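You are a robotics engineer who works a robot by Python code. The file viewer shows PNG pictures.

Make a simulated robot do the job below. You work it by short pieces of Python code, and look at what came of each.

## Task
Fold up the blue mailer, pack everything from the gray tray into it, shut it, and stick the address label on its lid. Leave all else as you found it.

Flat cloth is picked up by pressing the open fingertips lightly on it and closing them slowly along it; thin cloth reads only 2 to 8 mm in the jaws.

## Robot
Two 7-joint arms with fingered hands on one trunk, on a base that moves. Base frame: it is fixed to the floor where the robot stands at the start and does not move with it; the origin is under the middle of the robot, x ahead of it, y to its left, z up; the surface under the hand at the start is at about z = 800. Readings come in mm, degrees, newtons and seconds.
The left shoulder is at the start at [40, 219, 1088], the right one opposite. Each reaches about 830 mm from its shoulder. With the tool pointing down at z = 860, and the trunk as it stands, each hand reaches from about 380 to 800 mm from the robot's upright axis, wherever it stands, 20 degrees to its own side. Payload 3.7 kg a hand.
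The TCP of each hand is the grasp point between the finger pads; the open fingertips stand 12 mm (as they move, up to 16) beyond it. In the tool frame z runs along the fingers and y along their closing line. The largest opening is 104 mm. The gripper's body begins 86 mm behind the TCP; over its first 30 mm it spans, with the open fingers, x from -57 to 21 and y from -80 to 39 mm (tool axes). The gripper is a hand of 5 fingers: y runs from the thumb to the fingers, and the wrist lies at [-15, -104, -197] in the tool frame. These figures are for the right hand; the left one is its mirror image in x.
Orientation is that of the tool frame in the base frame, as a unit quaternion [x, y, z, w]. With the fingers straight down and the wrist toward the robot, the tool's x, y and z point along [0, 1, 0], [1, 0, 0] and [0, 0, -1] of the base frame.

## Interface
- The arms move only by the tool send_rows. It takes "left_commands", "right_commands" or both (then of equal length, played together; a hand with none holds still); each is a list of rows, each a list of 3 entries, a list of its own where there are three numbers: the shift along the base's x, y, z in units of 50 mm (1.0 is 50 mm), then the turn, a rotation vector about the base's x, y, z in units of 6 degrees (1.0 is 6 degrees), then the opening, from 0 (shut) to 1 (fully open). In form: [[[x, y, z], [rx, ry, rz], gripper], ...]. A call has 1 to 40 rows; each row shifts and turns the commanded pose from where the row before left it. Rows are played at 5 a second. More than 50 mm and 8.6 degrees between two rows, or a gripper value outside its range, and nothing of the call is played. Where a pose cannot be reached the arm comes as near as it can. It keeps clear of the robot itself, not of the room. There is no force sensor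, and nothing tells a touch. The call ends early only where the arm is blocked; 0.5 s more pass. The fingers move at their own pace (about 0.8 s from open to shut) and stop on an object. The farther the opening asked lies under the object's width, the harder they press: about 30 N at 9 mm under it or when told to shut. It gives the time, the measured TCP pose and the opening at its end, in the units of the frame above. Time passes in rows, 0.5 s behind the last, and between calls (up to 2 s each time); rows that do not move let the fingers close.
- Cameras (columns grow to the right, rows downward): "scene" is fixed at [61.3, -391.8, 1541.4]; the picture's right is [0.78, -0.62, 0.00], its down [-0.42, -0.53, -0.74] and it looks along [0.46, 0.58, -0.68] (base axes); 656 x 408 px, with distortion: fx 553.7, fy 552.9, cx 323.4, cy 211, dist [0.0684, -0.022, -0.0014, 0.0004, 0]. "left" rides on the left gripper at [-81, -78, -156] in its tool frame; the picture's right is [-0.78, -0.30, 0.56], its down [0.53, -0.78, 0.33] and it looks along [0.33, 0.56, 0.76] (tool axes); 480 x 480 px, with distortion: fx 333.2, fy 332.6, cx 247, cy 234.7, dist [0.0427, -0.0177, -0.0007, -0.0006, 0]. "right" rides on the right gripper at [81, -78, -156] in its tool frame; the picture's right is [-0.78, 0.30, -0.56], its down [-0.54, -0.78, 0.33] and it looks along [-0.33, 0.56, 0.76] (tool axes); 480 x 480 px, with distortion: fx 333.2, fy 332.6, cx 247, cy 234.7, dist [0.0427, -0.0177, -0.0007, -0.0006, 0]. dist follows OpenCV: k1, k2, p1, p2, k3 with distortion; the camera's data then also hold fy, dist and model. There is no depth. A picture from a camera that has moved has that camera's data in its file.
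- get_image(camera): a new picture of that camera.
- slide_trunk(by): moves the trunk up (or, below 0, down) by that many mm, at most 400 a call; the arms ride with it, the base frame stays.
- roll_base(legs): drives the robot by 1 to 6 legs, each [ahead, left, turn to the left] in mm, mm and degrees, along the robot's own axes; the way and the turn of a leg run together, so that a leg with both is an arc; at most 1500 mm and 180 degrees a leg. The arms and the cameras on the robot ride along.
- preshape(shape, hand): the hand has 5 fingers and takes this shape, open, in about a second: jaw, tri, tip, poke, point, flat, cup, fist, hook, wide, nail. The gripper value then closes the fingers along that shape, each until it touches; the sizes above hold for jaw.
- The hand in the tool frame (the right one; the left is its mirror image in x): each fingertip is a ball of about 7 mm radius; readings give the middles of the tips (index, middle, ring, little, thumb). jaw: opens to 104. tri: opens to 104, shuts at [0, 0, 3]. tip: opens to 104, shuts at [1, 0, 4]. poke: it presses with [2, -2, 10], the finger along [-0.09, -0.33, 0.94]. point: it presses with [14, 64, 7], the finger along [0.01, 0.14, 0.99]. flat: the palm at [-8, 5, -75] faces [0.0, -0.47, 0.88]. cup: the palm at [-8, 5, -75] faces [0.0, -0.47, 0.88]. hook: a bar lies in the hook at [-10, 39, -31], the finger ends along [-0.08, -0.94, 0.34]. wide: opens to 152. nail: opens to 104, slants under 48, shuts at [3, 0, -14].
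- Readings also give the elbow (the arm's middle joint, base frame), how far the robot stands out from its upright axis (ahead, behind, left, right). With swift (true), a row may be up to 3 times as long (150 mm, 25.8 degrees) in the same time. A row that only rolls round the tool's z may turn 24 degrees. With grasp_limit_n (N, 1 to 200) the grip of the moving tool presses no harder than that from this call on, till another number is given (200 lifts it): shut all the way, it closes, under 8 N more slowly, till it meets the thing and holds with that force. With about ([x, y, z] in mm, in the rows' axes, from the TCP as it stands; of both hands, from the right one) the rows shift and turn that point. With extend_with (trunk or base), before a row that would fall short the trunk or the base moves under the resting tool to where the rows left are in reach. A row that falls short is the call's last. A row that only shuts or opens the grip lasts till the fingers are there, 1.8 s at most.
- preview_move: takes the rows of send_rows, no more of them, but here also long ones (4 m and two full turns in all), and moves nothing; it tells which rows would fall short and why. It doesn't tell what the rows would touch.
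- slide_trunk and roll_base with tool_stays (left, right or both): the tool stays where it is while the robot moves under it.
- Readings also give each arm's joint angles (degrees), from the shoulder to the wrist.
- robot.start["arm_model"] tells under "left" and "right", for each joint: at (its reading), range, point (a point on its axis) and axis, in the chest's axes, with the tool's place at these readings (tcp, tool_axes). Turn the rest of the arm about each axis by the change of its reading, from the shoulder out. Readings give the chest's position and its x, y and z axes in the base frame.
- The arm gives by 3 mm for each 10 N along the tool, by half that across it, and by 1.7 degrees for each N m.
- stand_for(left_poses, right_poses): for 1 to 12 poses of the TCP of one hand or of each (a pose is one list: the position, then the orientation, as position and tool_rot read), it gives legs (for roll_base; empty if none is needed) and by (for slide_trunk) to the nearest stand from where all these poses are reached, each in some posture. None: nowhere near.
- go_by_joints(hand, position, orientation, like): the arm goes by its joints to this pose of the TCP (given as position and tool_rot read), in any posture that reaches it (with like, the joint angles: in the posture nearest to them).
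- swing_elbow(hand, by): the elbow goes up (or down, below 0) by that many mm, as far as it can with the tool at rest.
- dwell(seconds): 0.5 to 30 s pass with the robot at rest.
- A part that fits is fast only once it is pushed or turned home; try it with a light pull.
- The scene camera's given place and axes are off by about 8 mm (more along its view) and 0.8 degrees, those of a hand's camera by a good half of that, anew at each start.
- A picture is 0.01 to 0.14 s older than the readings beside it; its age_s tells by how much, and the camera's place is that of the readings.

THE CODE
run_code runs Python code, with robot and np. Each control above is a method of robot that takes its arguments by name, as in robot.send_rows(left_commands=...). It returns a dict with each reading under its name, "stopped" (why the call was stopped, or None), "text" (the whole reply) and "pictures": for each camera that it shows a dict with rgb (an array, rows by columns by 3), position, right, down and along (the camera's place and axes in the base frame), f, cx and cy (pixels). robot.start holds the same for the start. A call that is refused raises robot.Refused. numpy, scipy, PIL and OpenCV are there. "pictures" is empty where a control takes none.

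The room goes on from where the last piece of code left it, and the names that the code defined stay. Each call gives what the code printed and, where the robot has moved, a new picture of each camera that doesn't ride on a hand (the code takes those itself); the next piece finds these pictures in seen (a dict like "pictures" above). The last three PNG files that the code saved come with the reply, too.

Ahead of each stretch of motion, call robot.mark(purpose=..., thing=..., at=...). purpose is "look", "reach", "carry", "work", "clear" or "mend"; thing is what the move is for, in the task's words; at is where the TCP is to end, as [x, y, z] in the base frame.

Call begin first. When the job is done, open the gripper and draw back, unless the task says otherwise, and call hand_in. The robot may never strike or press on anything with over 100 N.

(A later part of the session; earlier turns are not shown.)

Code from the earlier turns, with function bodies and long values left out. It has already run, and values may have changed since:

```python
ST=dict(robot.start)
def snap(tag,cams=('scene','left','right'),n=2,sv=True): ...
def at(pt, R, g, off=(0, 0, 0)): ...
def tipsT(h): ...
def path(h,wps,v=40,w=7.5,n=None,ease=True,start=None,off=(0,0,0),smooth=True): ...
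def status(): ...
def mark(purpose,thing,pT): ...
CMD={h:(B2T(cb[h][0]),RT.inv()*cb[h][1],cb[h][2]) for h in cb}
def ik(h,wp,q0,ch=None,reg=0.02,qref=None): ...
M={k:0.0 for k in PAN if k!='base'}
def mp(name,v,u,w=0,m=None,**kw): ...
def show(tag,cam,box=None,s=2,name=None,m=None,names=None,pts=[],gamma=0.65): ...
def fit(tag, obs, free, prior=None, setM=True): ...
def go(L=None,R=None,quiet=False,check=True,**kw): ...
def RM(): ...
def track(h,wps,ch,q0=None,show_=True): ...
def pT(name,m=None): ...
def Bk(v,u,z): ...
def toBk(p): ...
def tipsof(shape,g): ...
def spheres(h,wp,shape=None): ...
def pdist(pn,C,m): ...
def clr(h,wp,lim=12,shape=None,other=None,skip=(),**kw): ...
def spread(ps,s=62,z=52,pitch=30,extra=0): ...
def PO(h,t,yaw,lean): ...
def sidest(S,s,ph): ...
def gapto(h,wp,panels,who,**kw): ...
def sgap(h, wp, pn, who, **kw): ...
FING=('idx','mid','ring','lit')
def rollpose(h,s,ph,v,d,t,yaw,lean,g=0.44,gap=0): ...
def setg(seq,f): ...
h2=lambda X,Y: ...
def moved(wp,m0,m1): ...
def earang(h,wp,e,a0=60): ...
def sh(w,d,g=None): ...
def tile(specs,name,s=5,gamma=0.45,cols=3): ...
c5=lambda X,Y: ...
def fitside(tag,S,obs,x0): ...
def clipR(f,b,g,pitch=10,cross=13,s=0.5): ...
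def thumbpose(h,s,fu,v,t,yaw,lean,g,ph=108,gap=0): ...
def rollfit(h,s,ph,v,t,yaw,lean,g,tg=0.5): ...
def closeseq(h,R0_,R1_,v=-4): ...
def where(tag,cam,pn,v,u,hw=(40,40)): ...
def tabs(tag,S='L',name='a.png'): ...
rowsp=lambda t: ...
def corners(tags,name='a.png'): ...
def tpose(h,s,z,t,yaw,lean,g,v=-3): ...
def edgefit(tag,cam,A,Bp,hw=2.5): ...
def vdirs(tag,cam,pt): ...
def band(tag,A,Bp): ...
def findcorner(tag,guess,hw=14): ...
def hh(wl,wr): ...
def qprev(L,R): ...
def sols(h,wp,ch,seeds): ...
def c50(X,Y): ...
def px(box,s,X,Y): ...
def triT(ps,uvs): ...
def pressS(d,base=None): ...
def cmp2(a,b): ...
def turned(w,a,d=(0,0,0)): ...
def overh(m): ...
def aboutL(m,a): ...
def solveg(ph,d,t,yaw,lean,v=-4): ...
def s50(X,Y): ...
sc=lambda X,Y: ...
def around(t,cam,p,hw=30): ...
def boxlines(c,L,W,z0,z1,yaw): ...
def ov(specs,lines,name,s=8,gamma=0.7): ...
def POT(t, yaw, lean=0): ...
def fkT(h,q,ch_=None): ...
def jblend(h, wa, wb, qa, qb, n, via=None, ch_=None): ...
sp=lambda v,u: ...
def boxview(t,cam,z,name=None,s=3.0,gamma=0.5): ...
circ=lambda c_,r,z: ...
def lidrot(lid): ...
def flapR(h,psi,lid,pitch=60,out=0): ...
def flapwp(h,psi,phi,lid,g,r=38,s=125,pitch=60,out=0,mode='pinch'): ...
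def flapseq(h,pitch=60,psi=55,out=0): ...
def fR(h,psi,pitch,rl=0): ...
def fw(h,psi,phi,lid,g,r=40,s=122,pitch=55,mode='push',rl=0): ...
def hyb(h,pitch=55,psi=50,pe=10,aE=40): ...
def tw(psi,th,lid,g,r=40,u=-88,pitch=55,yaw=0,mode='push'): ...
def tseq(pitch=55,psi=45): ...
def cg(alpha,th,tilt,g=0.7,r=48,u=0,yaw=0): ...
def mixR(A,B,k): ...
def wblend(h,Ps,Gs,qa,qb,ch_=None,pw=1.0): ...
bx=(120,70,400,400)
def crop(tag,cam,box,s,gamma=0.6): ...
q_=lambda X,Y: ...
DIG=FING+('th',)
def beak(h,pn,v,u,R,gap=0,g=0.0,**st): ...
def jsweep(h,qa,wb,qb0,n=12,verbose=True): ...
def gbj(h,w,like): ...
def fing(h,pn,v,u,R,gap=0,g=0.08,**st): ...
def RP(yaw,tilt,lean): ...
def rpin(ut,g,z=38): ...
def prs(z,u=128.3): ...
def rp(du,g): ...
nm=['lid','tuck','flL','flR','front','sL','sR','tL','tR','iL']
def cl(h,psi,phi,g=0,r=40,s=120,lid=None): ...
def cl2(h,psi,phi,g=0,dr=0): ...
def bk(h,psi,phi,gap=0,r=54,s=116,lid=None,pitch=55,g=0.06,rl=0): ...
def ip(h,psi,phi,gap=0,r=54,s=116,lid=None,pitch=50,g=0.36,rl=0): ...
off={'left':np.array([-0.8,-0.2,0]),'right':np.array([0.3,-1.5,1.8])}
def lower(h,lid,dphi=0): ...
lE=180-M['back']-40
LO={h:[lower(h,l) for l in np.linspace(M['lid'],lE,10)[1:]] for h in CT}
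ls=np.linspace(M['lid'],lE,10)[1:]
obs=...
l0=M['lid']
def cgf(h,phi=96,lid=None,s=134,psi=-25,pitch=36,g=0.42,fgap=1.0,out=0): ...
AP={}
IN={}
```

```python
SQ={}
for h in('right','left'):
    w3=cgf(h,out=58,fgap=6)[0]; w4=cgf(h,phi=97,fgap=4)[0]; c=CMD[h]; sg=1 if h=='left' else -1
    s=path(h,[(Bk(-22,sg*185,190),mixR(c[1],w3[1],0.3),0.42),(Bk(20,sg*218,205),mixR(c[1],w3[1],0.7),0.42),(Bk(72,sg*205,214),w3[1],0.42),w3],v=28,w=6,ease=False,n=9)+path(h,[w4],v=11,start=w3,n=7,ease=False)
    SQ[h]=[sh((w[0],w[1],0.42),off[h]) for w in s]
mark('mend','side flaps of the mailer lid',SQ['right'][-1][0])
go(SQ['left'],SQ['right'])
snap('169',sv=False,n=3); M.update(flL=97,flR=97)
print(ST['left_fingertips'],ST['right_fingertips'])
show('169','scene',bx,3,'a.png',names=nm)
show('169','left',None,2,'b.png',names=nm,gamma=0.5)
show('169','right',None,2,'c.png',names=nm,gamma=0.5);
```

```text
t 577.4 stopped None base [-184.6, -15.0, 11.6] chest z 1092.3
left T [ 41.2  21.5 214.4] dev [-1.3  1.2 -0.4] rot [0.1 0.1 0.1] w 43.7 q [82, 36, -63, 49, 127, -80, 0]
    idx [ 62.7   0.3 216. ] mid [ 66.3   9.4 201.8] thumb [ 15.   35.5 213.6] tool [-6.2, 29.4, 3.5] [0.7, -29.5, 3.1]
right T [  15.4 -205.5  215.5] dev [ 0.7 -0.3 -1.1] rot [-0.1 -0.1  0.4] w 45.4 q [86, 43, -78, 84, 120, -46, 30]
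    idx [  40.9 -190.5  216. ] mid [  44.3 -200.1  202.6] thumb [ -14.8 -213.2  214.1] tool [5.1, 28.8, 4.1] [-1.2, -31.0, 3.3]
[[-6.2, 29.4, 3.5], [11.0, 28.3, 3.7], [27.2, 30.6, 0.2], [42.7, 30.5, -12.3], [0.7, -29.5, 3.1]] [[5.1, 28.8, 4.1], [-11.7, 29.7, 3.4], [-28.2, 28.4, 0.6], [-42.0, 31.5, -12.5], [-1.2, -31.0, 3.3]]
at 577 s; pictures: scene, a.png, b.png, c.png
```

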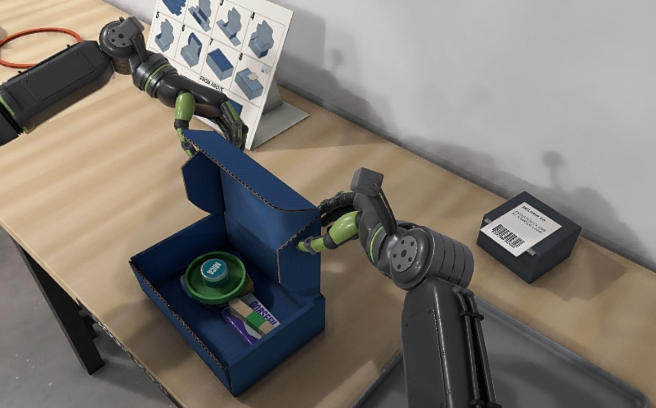

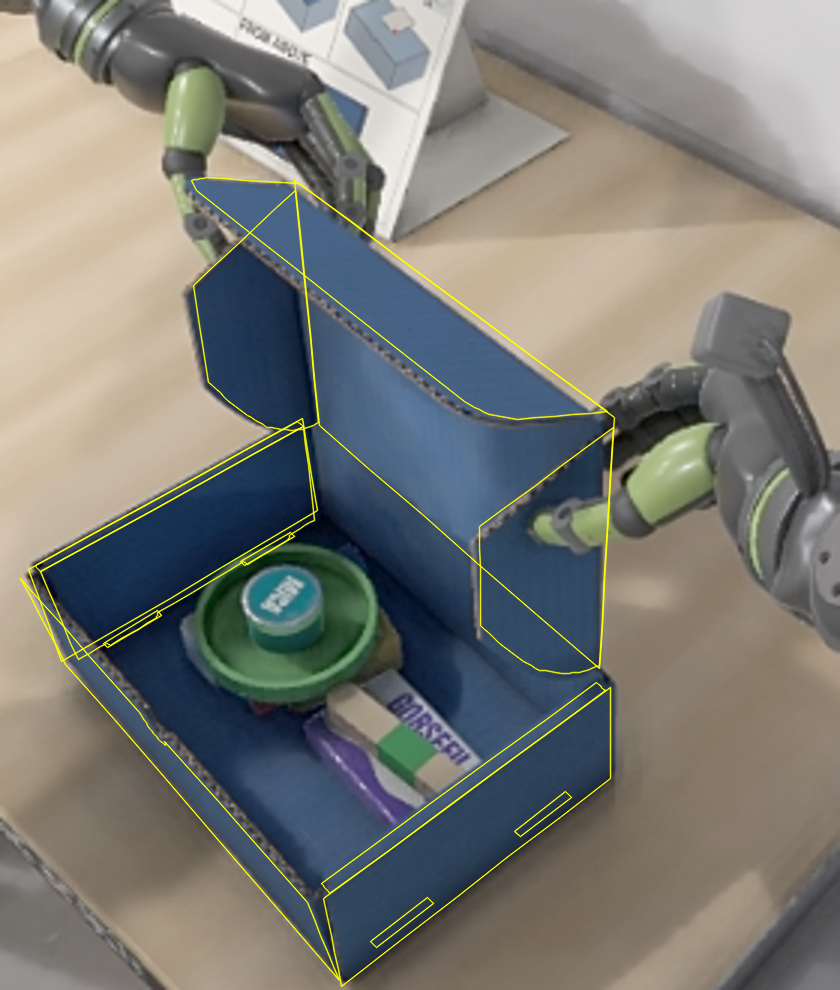

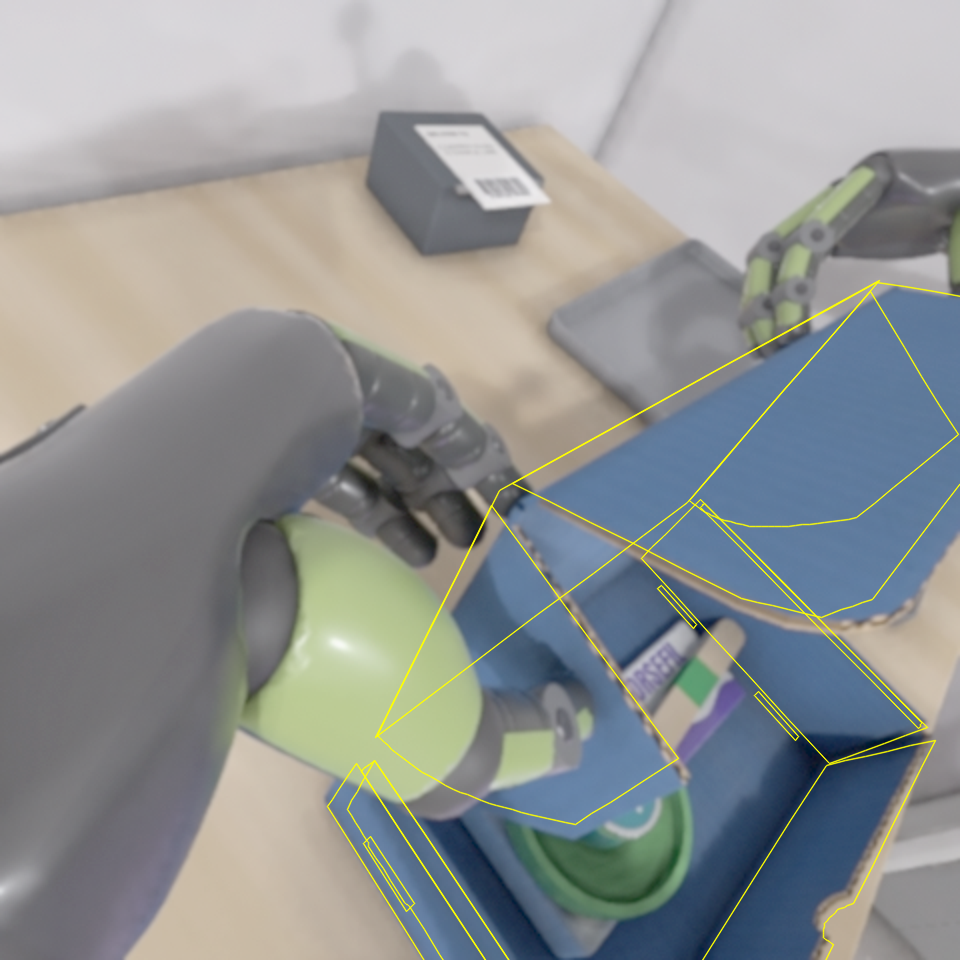

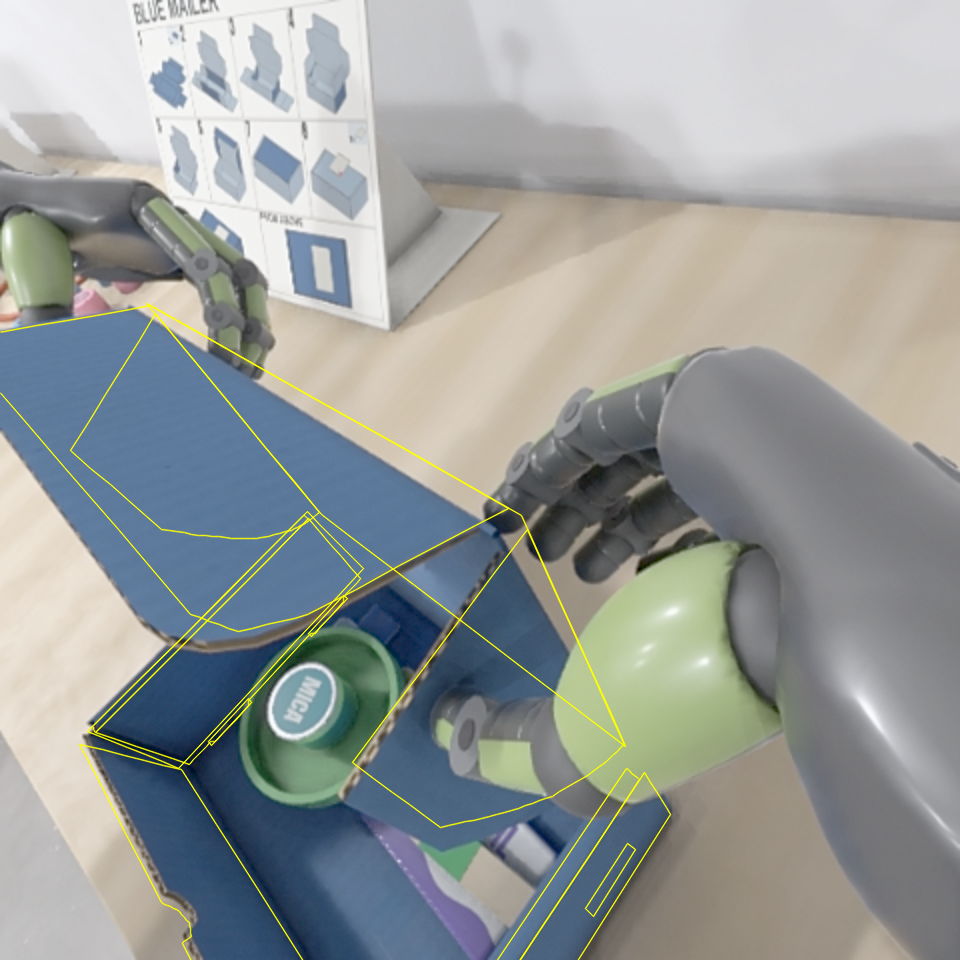

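```python
obs=[('left','lid',331,120.5,h2(513,505)),('left','flL',301.5,190,h2(688,778)),('left','flL',238.5,190,h2(573,838)),('left','front',-163.5,-129.5,h2(925,735)),('left','front',-85.5,-124,h2(828,766)),
('right','lid',331,-120.5,h2(494,533)),('right','flR',301.5,-190,h2(343,797)),('right','flR',238.5,-190,h2(441,851)),('right','front',-163.5,129.5,h2(83,737)),('right','sR',86.5,-132.5,h2(673,814)),
('scene','sR',-86.5,-132.5,px(bx,3,345,981)),('scene','front',-85.5,129.5,px(bx,3,68,658)),('scene','lid',331,-120.5,px(bx,3,604,420)),('scene','flL',301.5,190,px(bx,3,185,289)),('scene','flR',301.5,-190,px(bx,3,474,538)),('scene','sR',86.5,-132.5,px(bx,3,615,775)),('scene','sR',86.5,-210,px(bx,3,616,682))]
fit('169',obs,['dv','du','yaw','back','lid','flL','flR','front'])
for h,F in(('left','flL'),('right','flR')):
    Rm,tm=pT('lid'); print(h,'tips in lid',np.round([Rm.T@(p-tm)-[163.5,0,1] for p in tipsT(h)]).tolist())
lid_a=M['lid']; back_a=M['back']; M['back']=90.0; la=lid_a+back_a-90
steps=[(la+1,133,0),(la+5,130,-0.5),(la+10,127,-1),(la+16,125,-1),(la+22,124,-1),(30,124,-1),(36,124,-1),(42,124,-1),(47,124,-1),(51,124,-1),(54,124,-1)]
LO={h:[sh(cgf(h,phi=98,lid=l,s=s,fgap=fg)[0],off[h]) for l,s,fg in steps] for h in('left','right')}
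for x,y,(l,_,_) in zip(LO['left'],LO['right'],steps): print(round(l),np.round(toBk(y[0])),clr('left',x,15,other=y,lid=l),'|',clr('right',y,15,other=x,lid=l))
print(np.round(toBk(CMD['right'][0])),np.round(toBk(CMD['left'][0])))
print(qprev(LO['left'],LO['right']))
```

```text
{'dv': -54.0, 'du': -80.1, 'yaw': -7.7, 'back': 89.6, 'lid': -1.2, 'flL': 96.3, 'flR': 92.7, 'front': 85.7} res [1.5 1.4 2.  2.1 4.8 3.8 1.3 0.8 1.8 2.1 1.3 0.7 1.4 0.2 1.  1.5 1.8]
left tips in lid [[137.0, 95.0, -15.0], [123.0, 105.0, -18.0], [112.0, 115.0, -25.0], [107.0, 133.0, -32.0], [134.0, 124.0, 37.0]]
right tips in lid [[138.0, -97.0, -19.0], [124.0, -106.0, -24.0], [113.0, -117.0, -28.0], [109.0, -133.0, -38.0], [134.0, -127.0, 33.0]]
-1 [  72. -113.  215.] lid:idx6 -1, flL:th6 -2 | lid:idx6 0, flR:th6 -3
3 [  62. -113.  211.] lid:idx6 -1, flL:th6 -2 | lid:idx6 0, flR:th6 -3
8 [  51. -113.  206.] lid:idx6 -2, flL:th6 -2 | lid:idx6 -0, flR:th6 -3
14 [  39. -113.  199.] lid:idx6 -2, flL:th6 -2 | lid:idx6 -0, flR:th6 -3
20 [  27. -113.  193.] lid:idx6 -2, flL:th6 -2 | lid:idx6 0, flR:th6 -3
30 [   9. -113.  181.] lid:idx6 -2, flL:th6 -2 | lid:idx6 0, flR:th6 -3
36 [  -1. -113.  173.] lid:idx6 -2, flL:th6 -2 | lid:idx6 0, flR:th6 -3
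42 [ -10. -113.  163.] lid:idx6 -2, flL:th6 -2 | lid:idx6 1, flR:th6 -3
47 [ -17. -113.  154.] lid:idx6 -2, flL:th6 -2 | lid:idx6 1, flR:th6 -3
51 [ -22. -113.  147.] lid:idx6 -1, flL:th6 -2 | lid:idx6 1, flR:th6 -3
54 [ -25. -113.  141.] lid:idx6 -1, flL:th6 -2 | lid:idx6 1, flR:th6 -3
[  85. -115.  217.] [ 82. 112. 215.]
ok
at 577 s; pictures: scene
```

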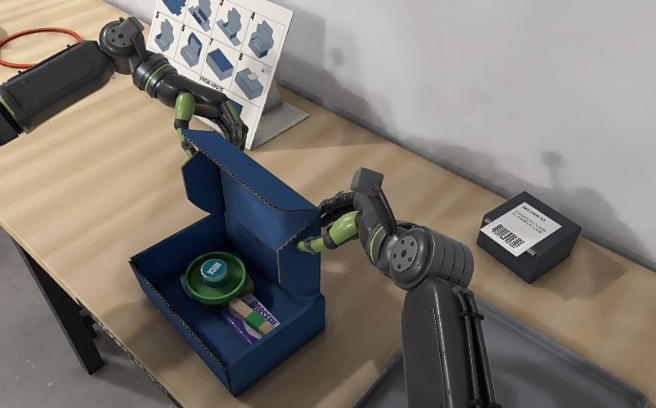

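```python
steps=[(la+1,133,0),(la+5,130,-0.5),(la+10,127,-1),(la+16,125,-1),(la+22,124,-1)]
LO={h:[sh(cgf(h,phi=98,lid=l,s=s,fgap=fg)[0],off[h]) for l,s,fg in steps] for h in('left','right')}
mark('work','mailer lid',LO['right'][-1][0])
go(LO['left'],LO['right'])
snap('170',sv=False,n=2); M['lid']=steps[-1][0]
print(ST['left_fingertips'],ST['right_fingertips'])
show('170','scene',bx,3,'a.png',names=nm)
show('170','left',None,2,'b.png',names=nm,gamma=0.5)
show('170','right',None,2,'c.png',names=nm,gamma=0.5);
```

```text
t 578.9 stopped None base [-184.6, -15.0, 11.6] chest z 1088.2
left T [-13.9  27.2 192.5] dev [-0.3  0.4  1.5] rot [ 0.2  0.1 -0.1] w 43.9 q [68, 55, -57, 83, 131, -58, -14]
    idx [  4.7   5.1 203. ] mid [ 13.9  14.5 191.5] thumb [-37.2  40.1 182.8] tool [-6.4, 29.7, 4.5] [-1.1, -28.2, 2.4]
right T [ -42.3 -193.1  190.6] dev [ 0.2  2.6 -2.2] rot [-0.2 -0.2  0.3] w 41.4 q [87, 55, -88, 110, 90, -21, 43]
    idx [ -18.3 -177.2  201.3] mid [ -10.6 -188.3  189.9] thumb [ -69.5 -199.   179.1] tool [6.0, 29.8, 4.1] [0.9, -29.9, 3.9]
[[-6.4, 29.7, 4.5], [11.0, 28.3, 3.7], [27.2, 30.6, 0.2], [42.7, 30.5, -12.3], [-1.1, -28.2, 2.4]] [[6.0, 29.8, 4.1], [-11.7, 29.7, 3.4], [-28.2, 28.4, 0.6], [-42.0, 31.5, -12.5], [0.9, -29.9, 3.9]]
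at 579 s; pictures: scene, a.png, b.png, c.png
```

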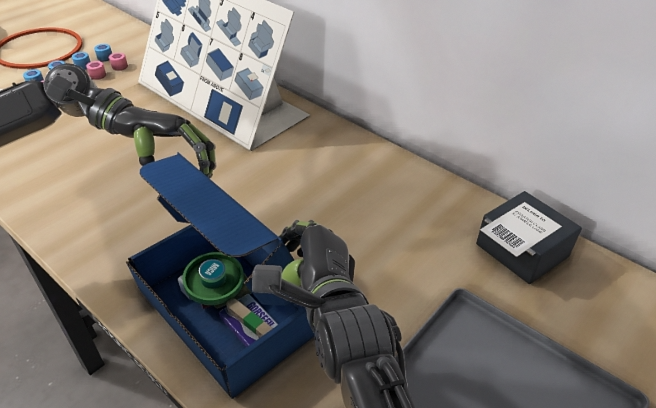

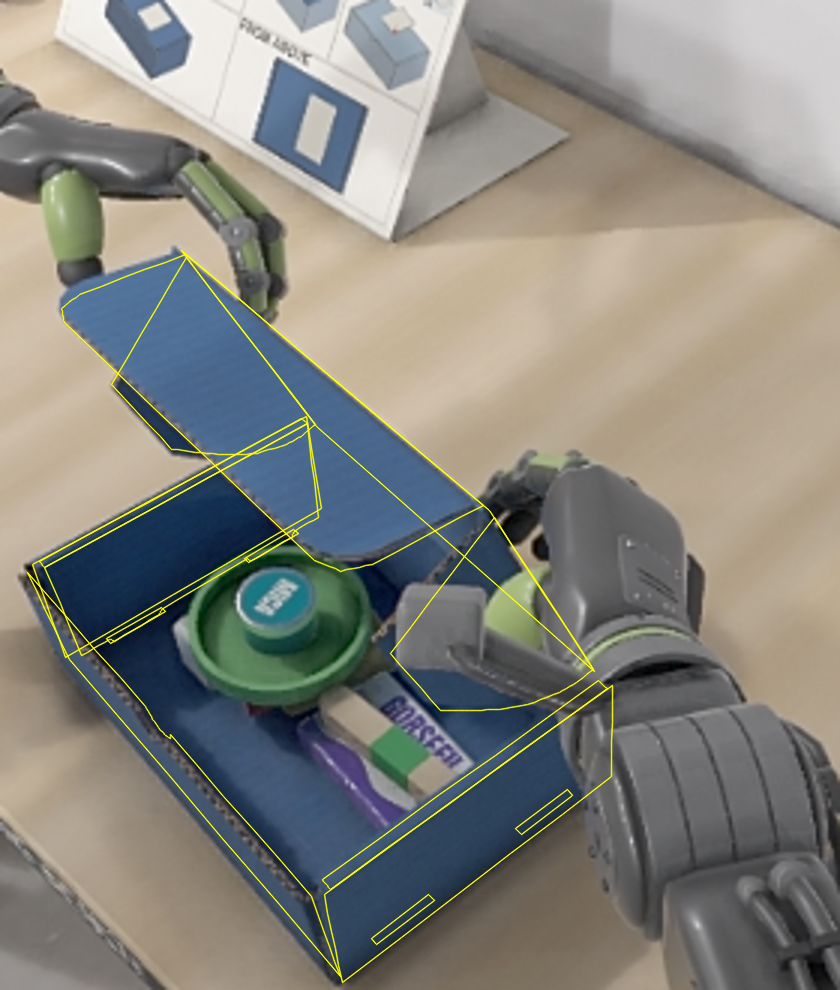

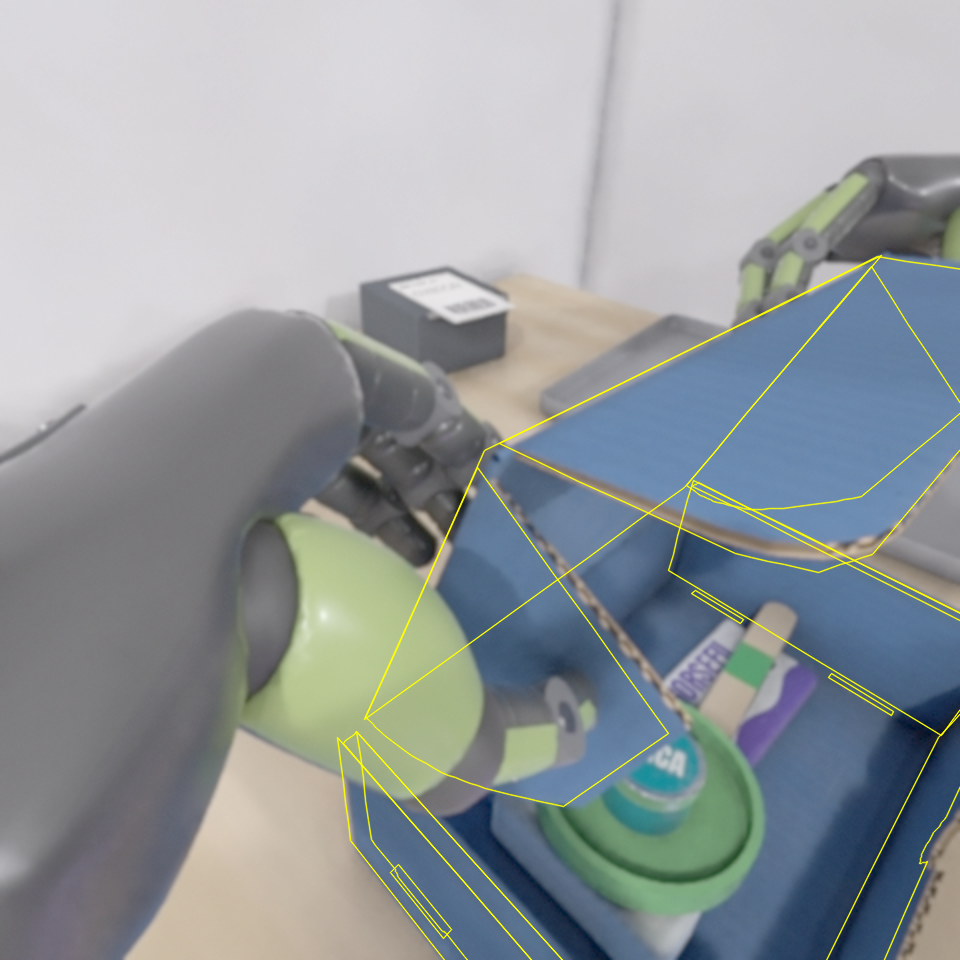

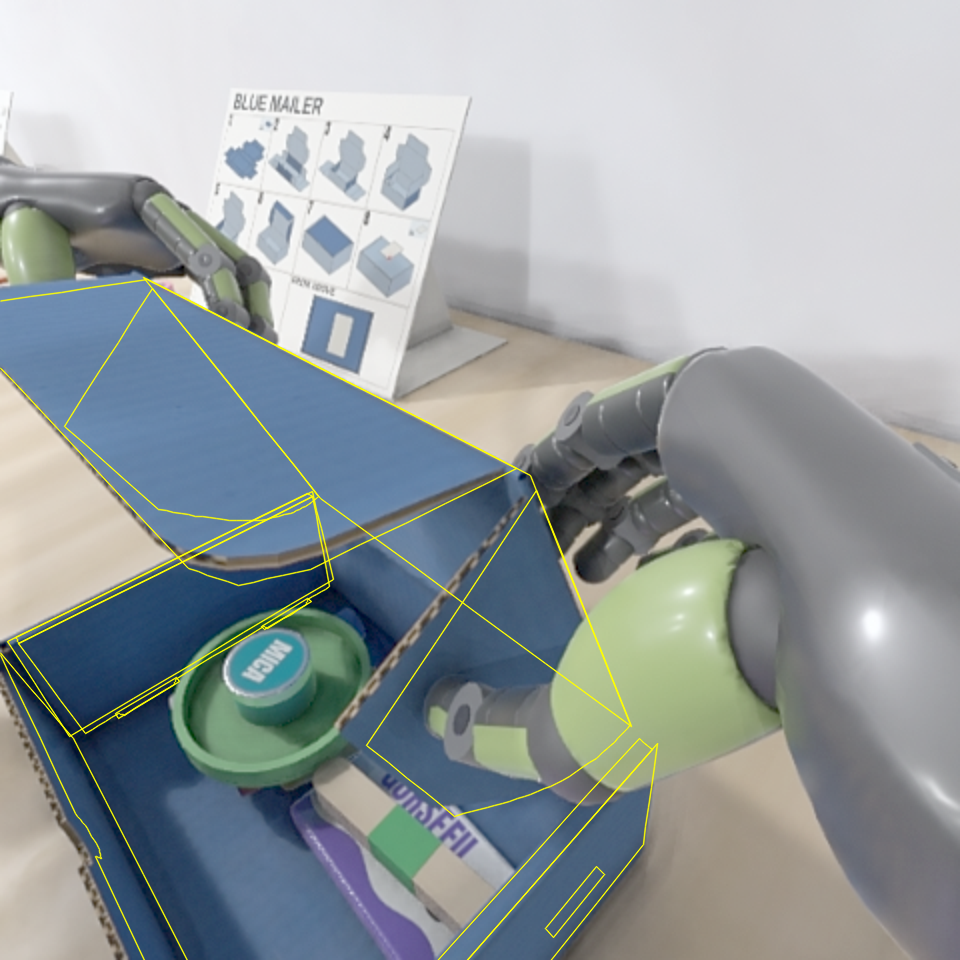

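```python
obs=[('left','lid',331,120.5,h2(492,455)),('left','flL',301.5,190,h2(689,724)),('right','lid',331,-120.5,h2(523,474)),('right','flR',301.5,-190,h2(338,727)),
('scene','sR',-86.5,-132.5,px(bx,3,335,982)),('scene','front',-85.5,129.5,px(bx,3,62,659)),('scene','lid',331,120.5,px(bx,3,176,249)),('scene','flL',301.5,190,px(bx,3,112,384)),('scene','front',-163.5,129.5,px(bx,3,21,577))]
fit('170',obs,['dv','du','yaw','lid','flL','flR'])
steps=[(l,125,-1) for l in(26,33,40,46,52,57,60)]
LO={h:[sh(cgf(h,phi=96,lid=l,s=s,fgap=fg)[0],off[h]) for l,s,fg in steps] for h in('left','right')}
print(np.round(toBk(CMD['right'][0])),np.round(toBk(CMD['left'][0])))
for x,y,(l,_,_) in zip(LO['left'],LO['right'],steps): print(round(l),np.round(toBk(y[0])),clr('left',x,18,other=y,lid=l,flL=96),'|',clr('right',y,18,other=x,lid=l,flR=96))
print(qprev(LO['left'],LO['right']))
q=np.array(ST['right_joint angles'],float)
for w in LO['right']: q,e,el,wr=ik('right',w,q,None,0.02); print(np.round(q),round(e,1),np.round(el))
```

```text
{'dv': -58.1, 'du': -78.9, 'yaw': -7.6, 'lid': 19.6, 'flL': 99.6, 'flR': 98.3} res [0.6 0.3 1.3 1.3 1.4 1.2 0.6 1.2 0.8]
[  31. -114.  193.] [ 30. 111. 191.]
26 [  16. -115.  187.] lid:idx6 -2, flL:th6 -0 | lid:idx6 0, flR:th6 1
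33 [   3. -115.  178.] lid:idx6 -2, flL:th6 -0 | lid:idx6 0, flR:th6 1
40 [  -8. -115.  167.] lid:idx6 -2, flL:th6 -0 | lid:idx6 1, flR:th6 1
46 [ -16. -115.  157.] lid:idx6 -2, flL:th6 -0 | lid:idx6 1, flR:th6 1
52 [ -24. -115.  146.] lid:idx6 -1, flL:th6 -0 | lid:idx6 1, flR:th6 1
57 [ -29. -115.  136.] lid:idx6 -1, flL:th6 -0 | lid:idx6 1, flR:th6 1
60 [ -32. -115.  130.] lid:idx6 -1, flL:th6 -0, tL:th6 16, iL:th6 17 | lid:idx6 1, flR:th6 1, tR:th6 18
ok
[ 83.  57. -85. 115.  75. -19.  52.] 0.0 [-322. -618.  267.]
[ 73.  58. -77. 120.  57. -19.  59.] 0.0 [-333. -622.  240.]
[ 63.  58. -70. 124.  42. -19.  63.] 0.0 [-346. -624.  211.]
[ 53.  58. -63. 126.  31. -18.  64.] 0.0 [-359. -622.  186.]
[ 44.  57. -58. 127.  21. -17.  63.] 0.0 [-373. -619.  160.]
[ 36.  55. -53. 128.  14. -15.  61.] 0.0 [-386. -615.  140.]
[ 32.  54. -51. 128.  10. -13.  59.] 0.0 [-395. -611.  128.]
at 579 s; pictures: scene
```

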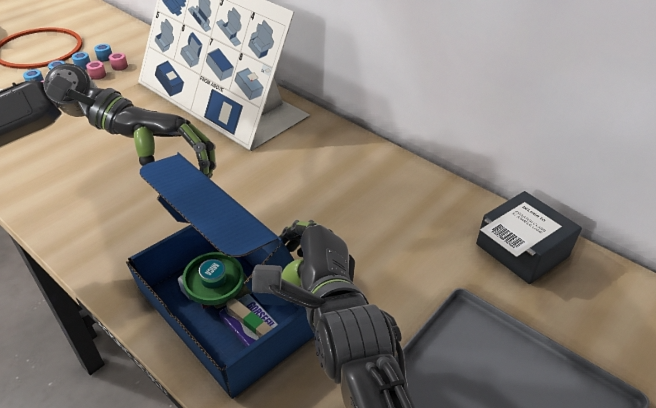

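```python
def cgf(h,phi=96,lid=None,s=134,psi=-25,pitch=36,g=0.42,fgap=1.0,out=0,rl=None):
    sg=1 if h=='left' else -1; F='flL' if h=='left' else 'flR'; lid=l0 if lid is None else lid; st={F:phi,'lid':lid}
    R=fR(h,psi,pitch,M['back']+lid-90 if rl is None else rl); tip=tipsof('jaw',g)[4]
    Rl,tl=pT('lid',{**M,**st}); eu=Rl@np.array([0,sg,0.]); en=Rl@np.array([0,0,1.])
    p=mp('lid',163.5+s,sg*135,38,**st)
    for k in range(30):
        w=at(p,R,g,tip); p=p-eu*0.7*gapto(h,w,[F],('th',),**st)
        w=at(p,R,g,tip); p=p+en*0.7*(gapto(h,w,['lid'],FING,**st)-fgap)
    return at(p+eu*out,R,g,tip),st
steps=[(l,125+0.1*(l-20),-1) for l in(25,32,39,46,52,57,60)]
LO={h:[sh(cgf(h,phi=96,lid=l,s=s,fgap=fg,rl=20+0.65*(l-20))[0],off[h]) for l,s,fg in steps] for h in('left','right')}
for x,y,(l,_,_) in zip(LO['left'],LO['right'],steps): print(round(l),np.round(toBk(y[0])),clr('left',x,18,other=y,lid=l,flL=96),'|',clr('right',y,18,other=x,lid=l,flR=96))
mark('work','mailer lid',LO['right'][-1][0])
go(LO['left'],LO['right'])
snap('171',sv=False,n=2); M.update(lid=60,flL=97,flR=97,tuck=62)
show('171','scene',bx,3,'a.png',names=nm)
show('171','left',None,2,'b.png',names=nm,gamma=0.5)
show('171','right',None,2,'c.png',names=nm,gamma=0.5);
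```

```text
25 [  18. -115.  188.] lid:idx6 -2, flL:th6 -0 | lid:idx6 0, flR:th6 1
32 [   5. -115.  179.] lid:idx6 -2, flL:th6 -0 | lid:idx6 0, flR:th6 1
39 [  -6. -115.  168.] lid:idx6 -2, flL:th6 -0 | lid:idx6 1, flR:th6 1
46 [ -15. -115.  155.] lid:idx6 -2, flL:th6 -0 | lid:idx6 1, flR:th6 1
52 [ -22. -115.  144.] lid:idx6 -1, flL:th6 -0 | lid:idx6 1, flR:th6 1
57 [ -27. -115.  135.] lid:idx6 -1, flL:th6 -0 | lid:idx6 1, flR:th6 1
60 [ -29. -115.  128.] lid:idx6 -1, flL:th6 -0 | lid:idx6 1, flR:th6 1
t 580.8 stopped None base [-184.6, -15.0, 11.6] chest z 1088.2
left T [-73.9  37.5 127.7] dev [-0.4  0.5  1. ] rot [ 0.1 -0.2  0.3] w 44.3 q [35, 65, -39, 102, 145, -40, -55]
    idx [-61.8  18.2 145.1] mid [-48.5  25.3 139.6] thumb [-91.5  50.8 105.8] tool [-5.1, 27.9, 4.1] [-0.3, -31.0, 2.8]
right T [-102.8 -188.8  127.6] dev [-0.5 -0.1 -0.9] rot [-0.1 -0.3  0.1] w 44.1 q [47, 58, -64, 127, 19, -16, 71]
    idx [ -85.1 -172.5  146.3] mid [ -73.8 -183.7  140.4] thumb [-122.5 -197.2  106.2] tool [5.2, 29.7, 4.2] [0.0, -30.1, 2.6]
at 581 s; pictures: scene, a.png, b.png, c.png
```

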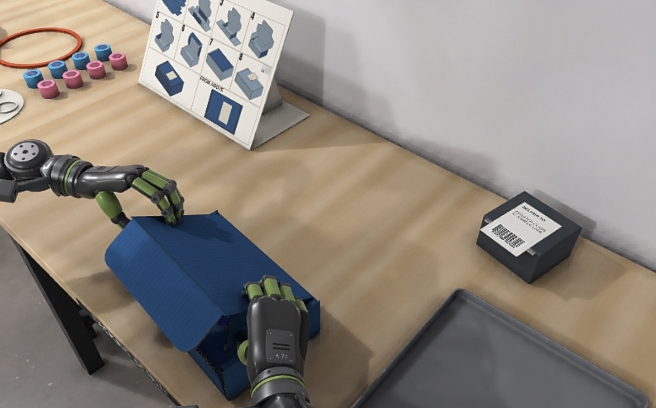

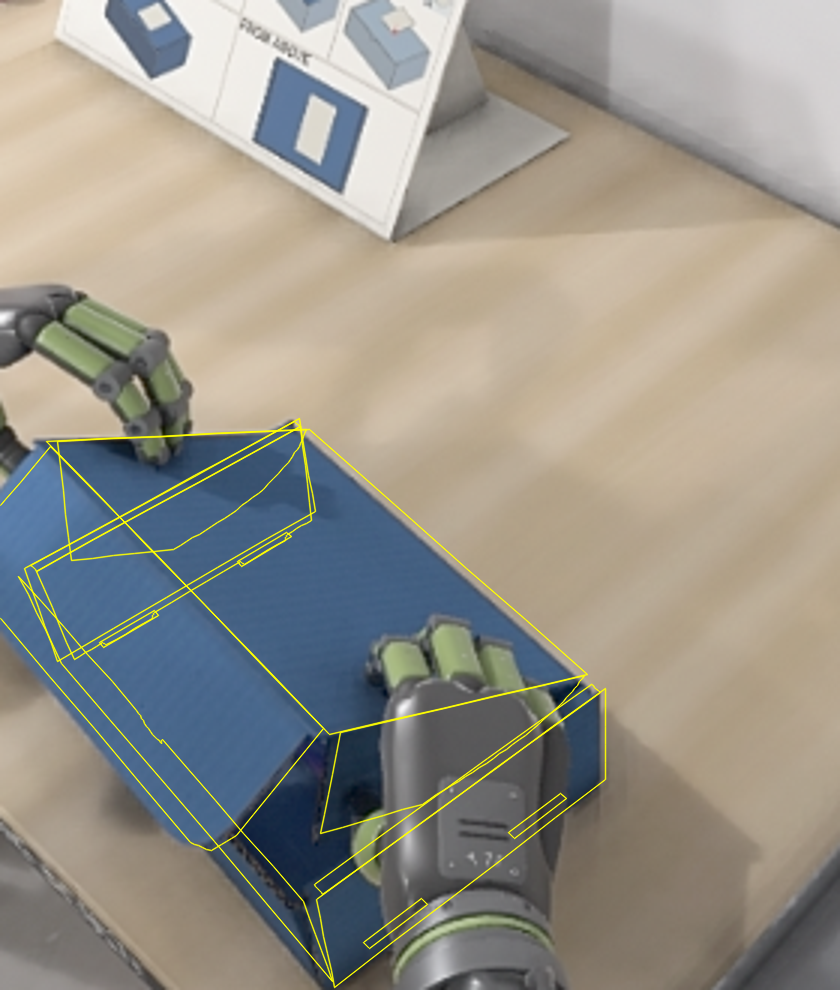

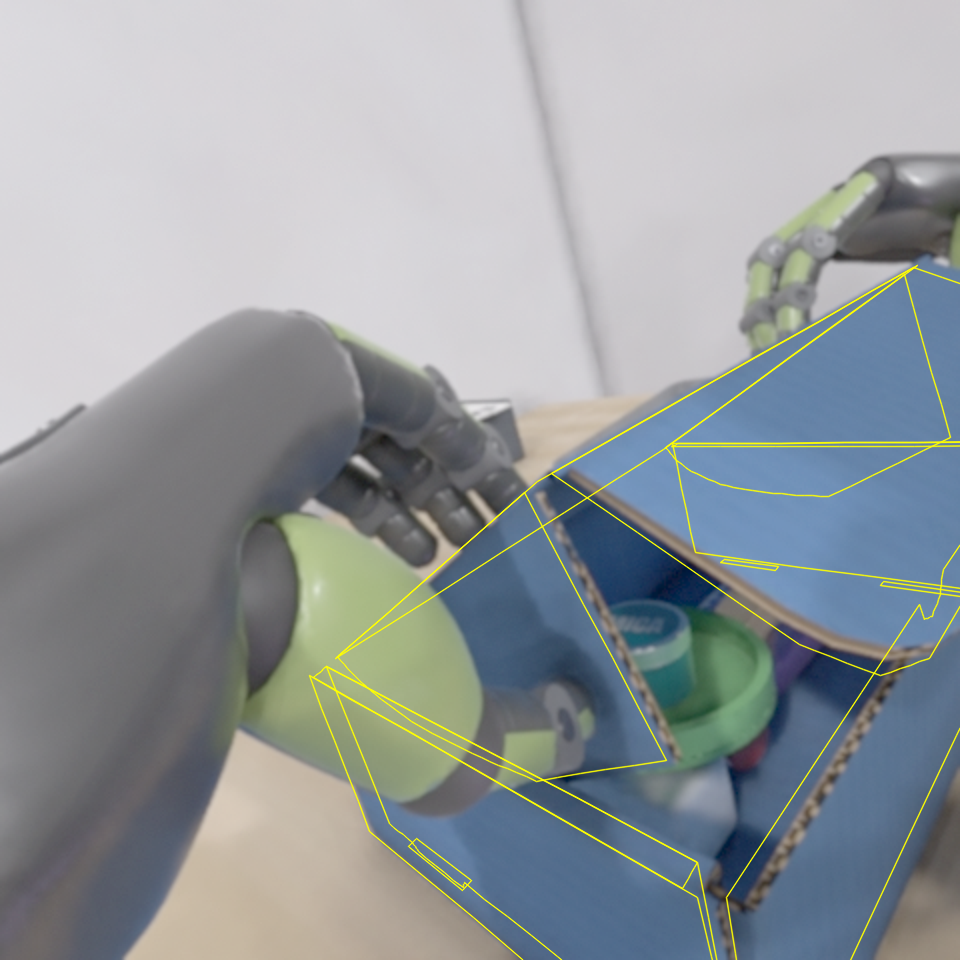

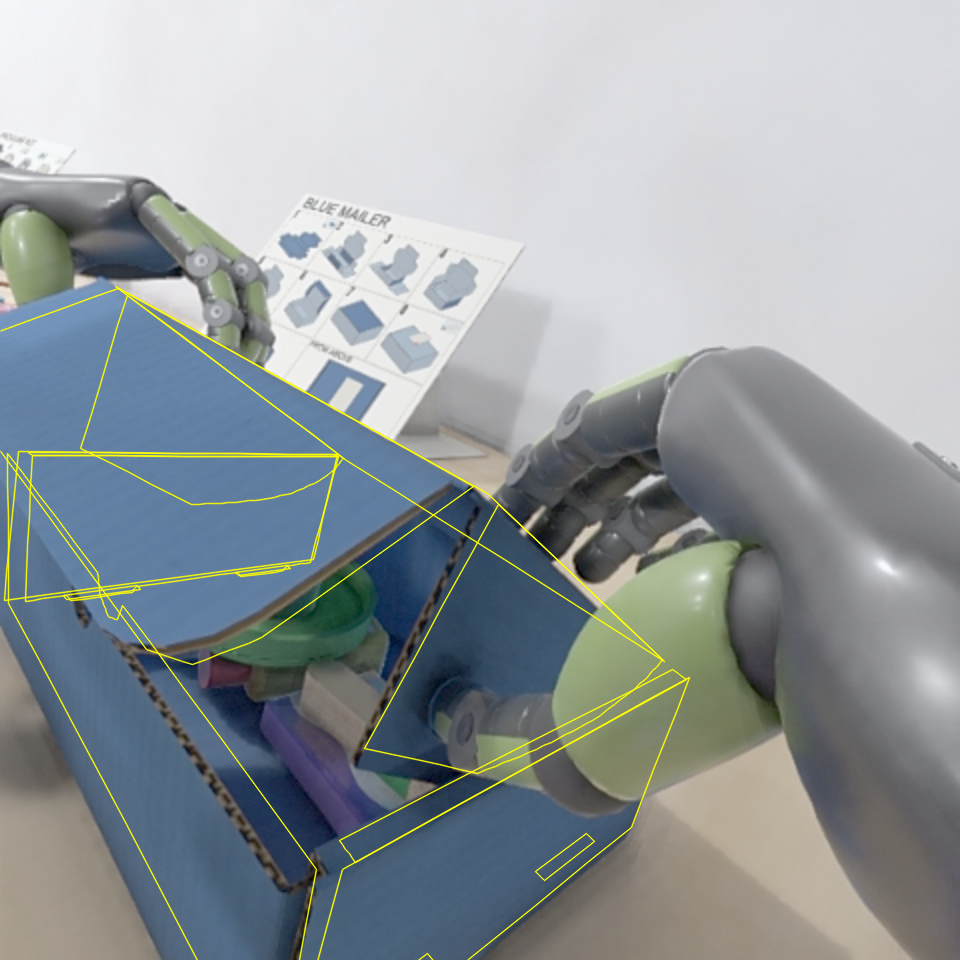

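```python
obs=[('left','lid',331,120.5,h2(549,480)),('left','flL',301.5,190,h2(680,757)),('left','front',-163.5,129.5,h2(749,909)),('left','lid',331,-120.5,h2(925,258)),('left','sL',-86.5,210,h2(716,905)),
('right','lid',331,-120.5,h2(474,489)),('right','flR',301.5,-190,h2(356,764)),('right','front',-163.5,-129.5,h2(287,889)),('right','lid',331,120.5,h2(105,281)),('right','sR',-86.5,-210,h2(325,878)),
('scene','sR',-86.5,-132.5,px(bx,3,326,986)),('scene','lid',331,120.5,px(bx,3,36,440)),('scene','sR',86.5,-132.5,px(bx,3,601,781)),('scene','sR',86.5,-210,px(bx,3,601,692)),('scene','lid',163.5,120.5,px(bx,3,300,432))]
fit('171',obs,['dv','du','yaw','lid','back','flL','flR','front'])
show('171','left',(250,330,420,480),6,'b.png',names=['tL','sL','front','tuck'],gamma=0.45)
show('171','right',(0,200,260,480),3.5,'c.png',names=['tR','sR','front','tuck'],gamma=0.45)
print('front edge to bench edge',[round(Bk(-95,u,0)[0]+206-0.054*Bk(-95,u,0)[1]) for u in(-133,133)])
```

```text
{'dv': -62.0, 'du': -78.9, 'yaw': -7.9, 'lid': 58.9, 'back': 90.6, 'flL': 97.2, 'flR': 93.0, 'front': 83.9} res [1.6 0.8 2.  2.5 1.6 0.7 1.4 2.9 0.9 0.9 2.1 1.5 1.4 0.9 1.4]
front edge to bench edge [42, 65]
at 581 s; pictures: b.png, c.png
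```

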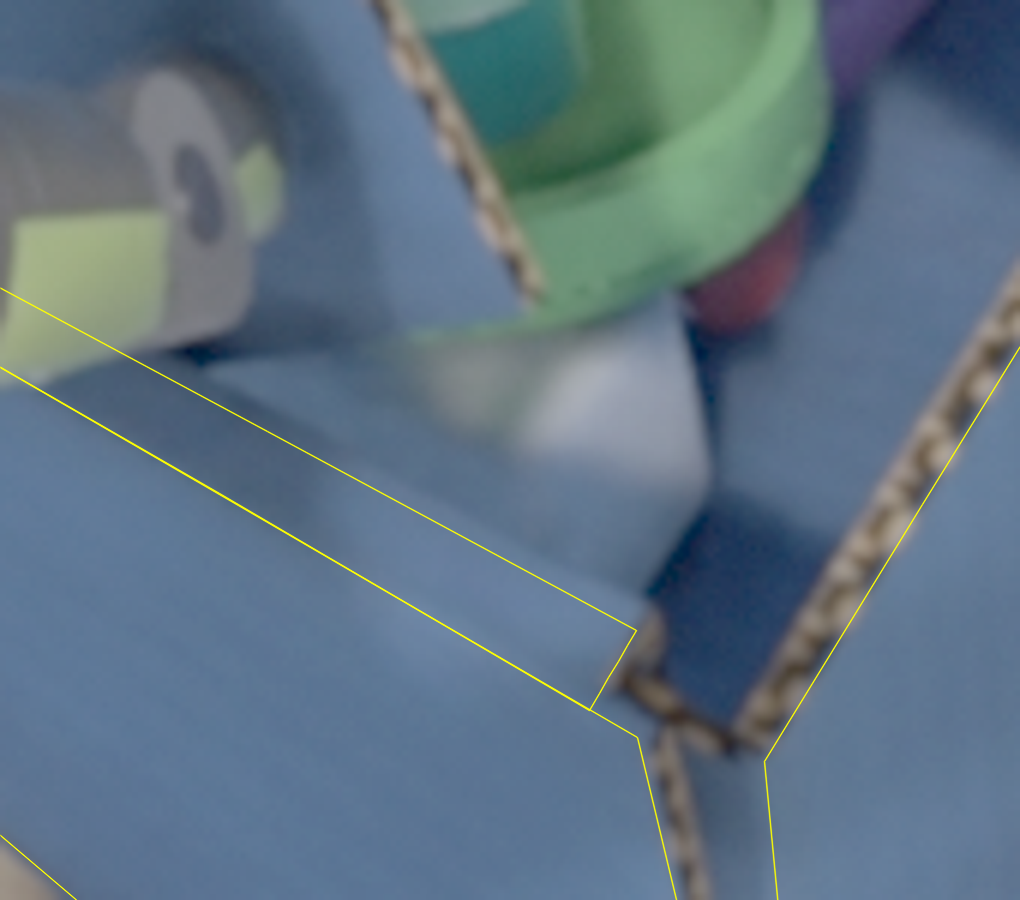

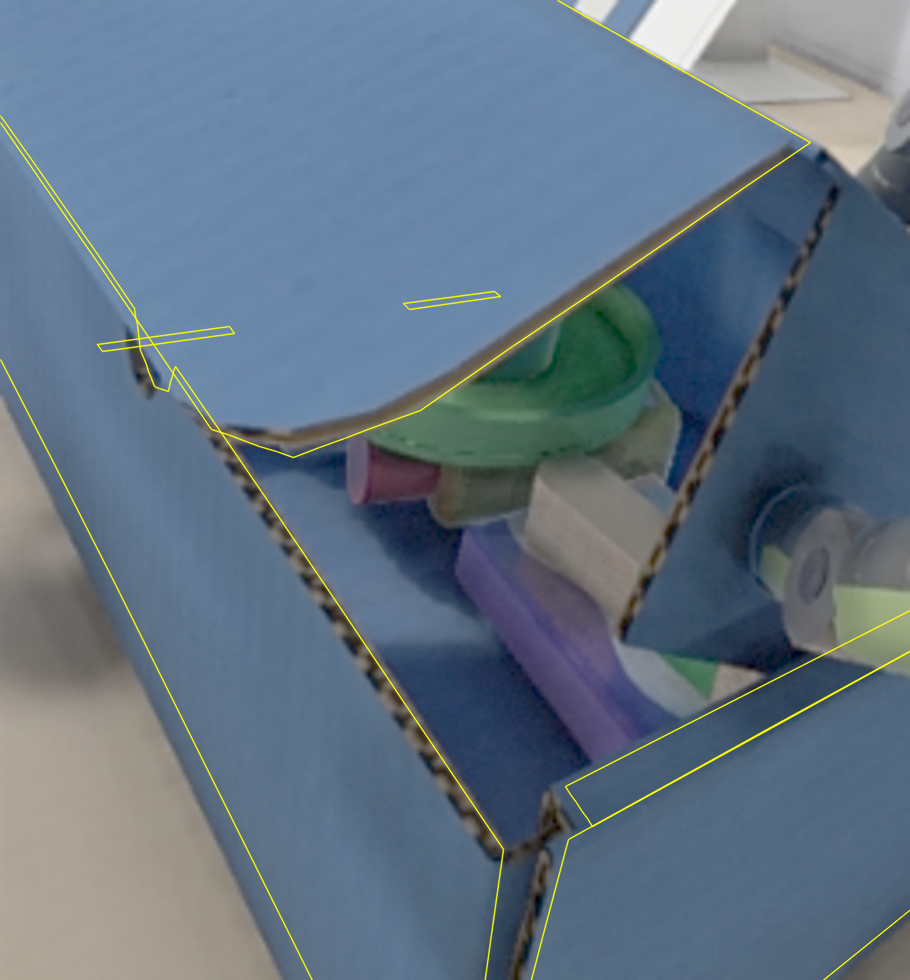

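```python
snap('172')
status()
```

```text
t 580.8 stopped None base [-184.6, -15.0, 11.6] chest z 1088.2
left T [-73.9  37.5 127.7] dev [-0.4  0.5  1. ] rot [ 0.1 -0.2  0.3] w 44.3 q [35, 65, -39, 102, 145, -40, -55]
    idx [-61.8  18.2 145.1] mid [-48.5  25.3 139.6] thumb [-91.5  50.8 105.8] tool [-5.1, 27.9, 4.1] [-0.3, -31.0, 2.8]
right T [-102.8 -188.8  127.6] dev [-0.5 -0.1 -0.9] rot [-0.1 -0.3  0.1] w 44.1 q [47, 58, -64, 127, 19, -16, 71]
    idx [ -85.1 -172.5  146.3] mid [ -73.8 -183.7  140.4] thumb [-122.5 -197.2  106.2] tool [5.2, 29.7, 4.2] [0.0, -30.1, 2.6]
at 581 s; pictures: scene.png, left.png, right.png
```

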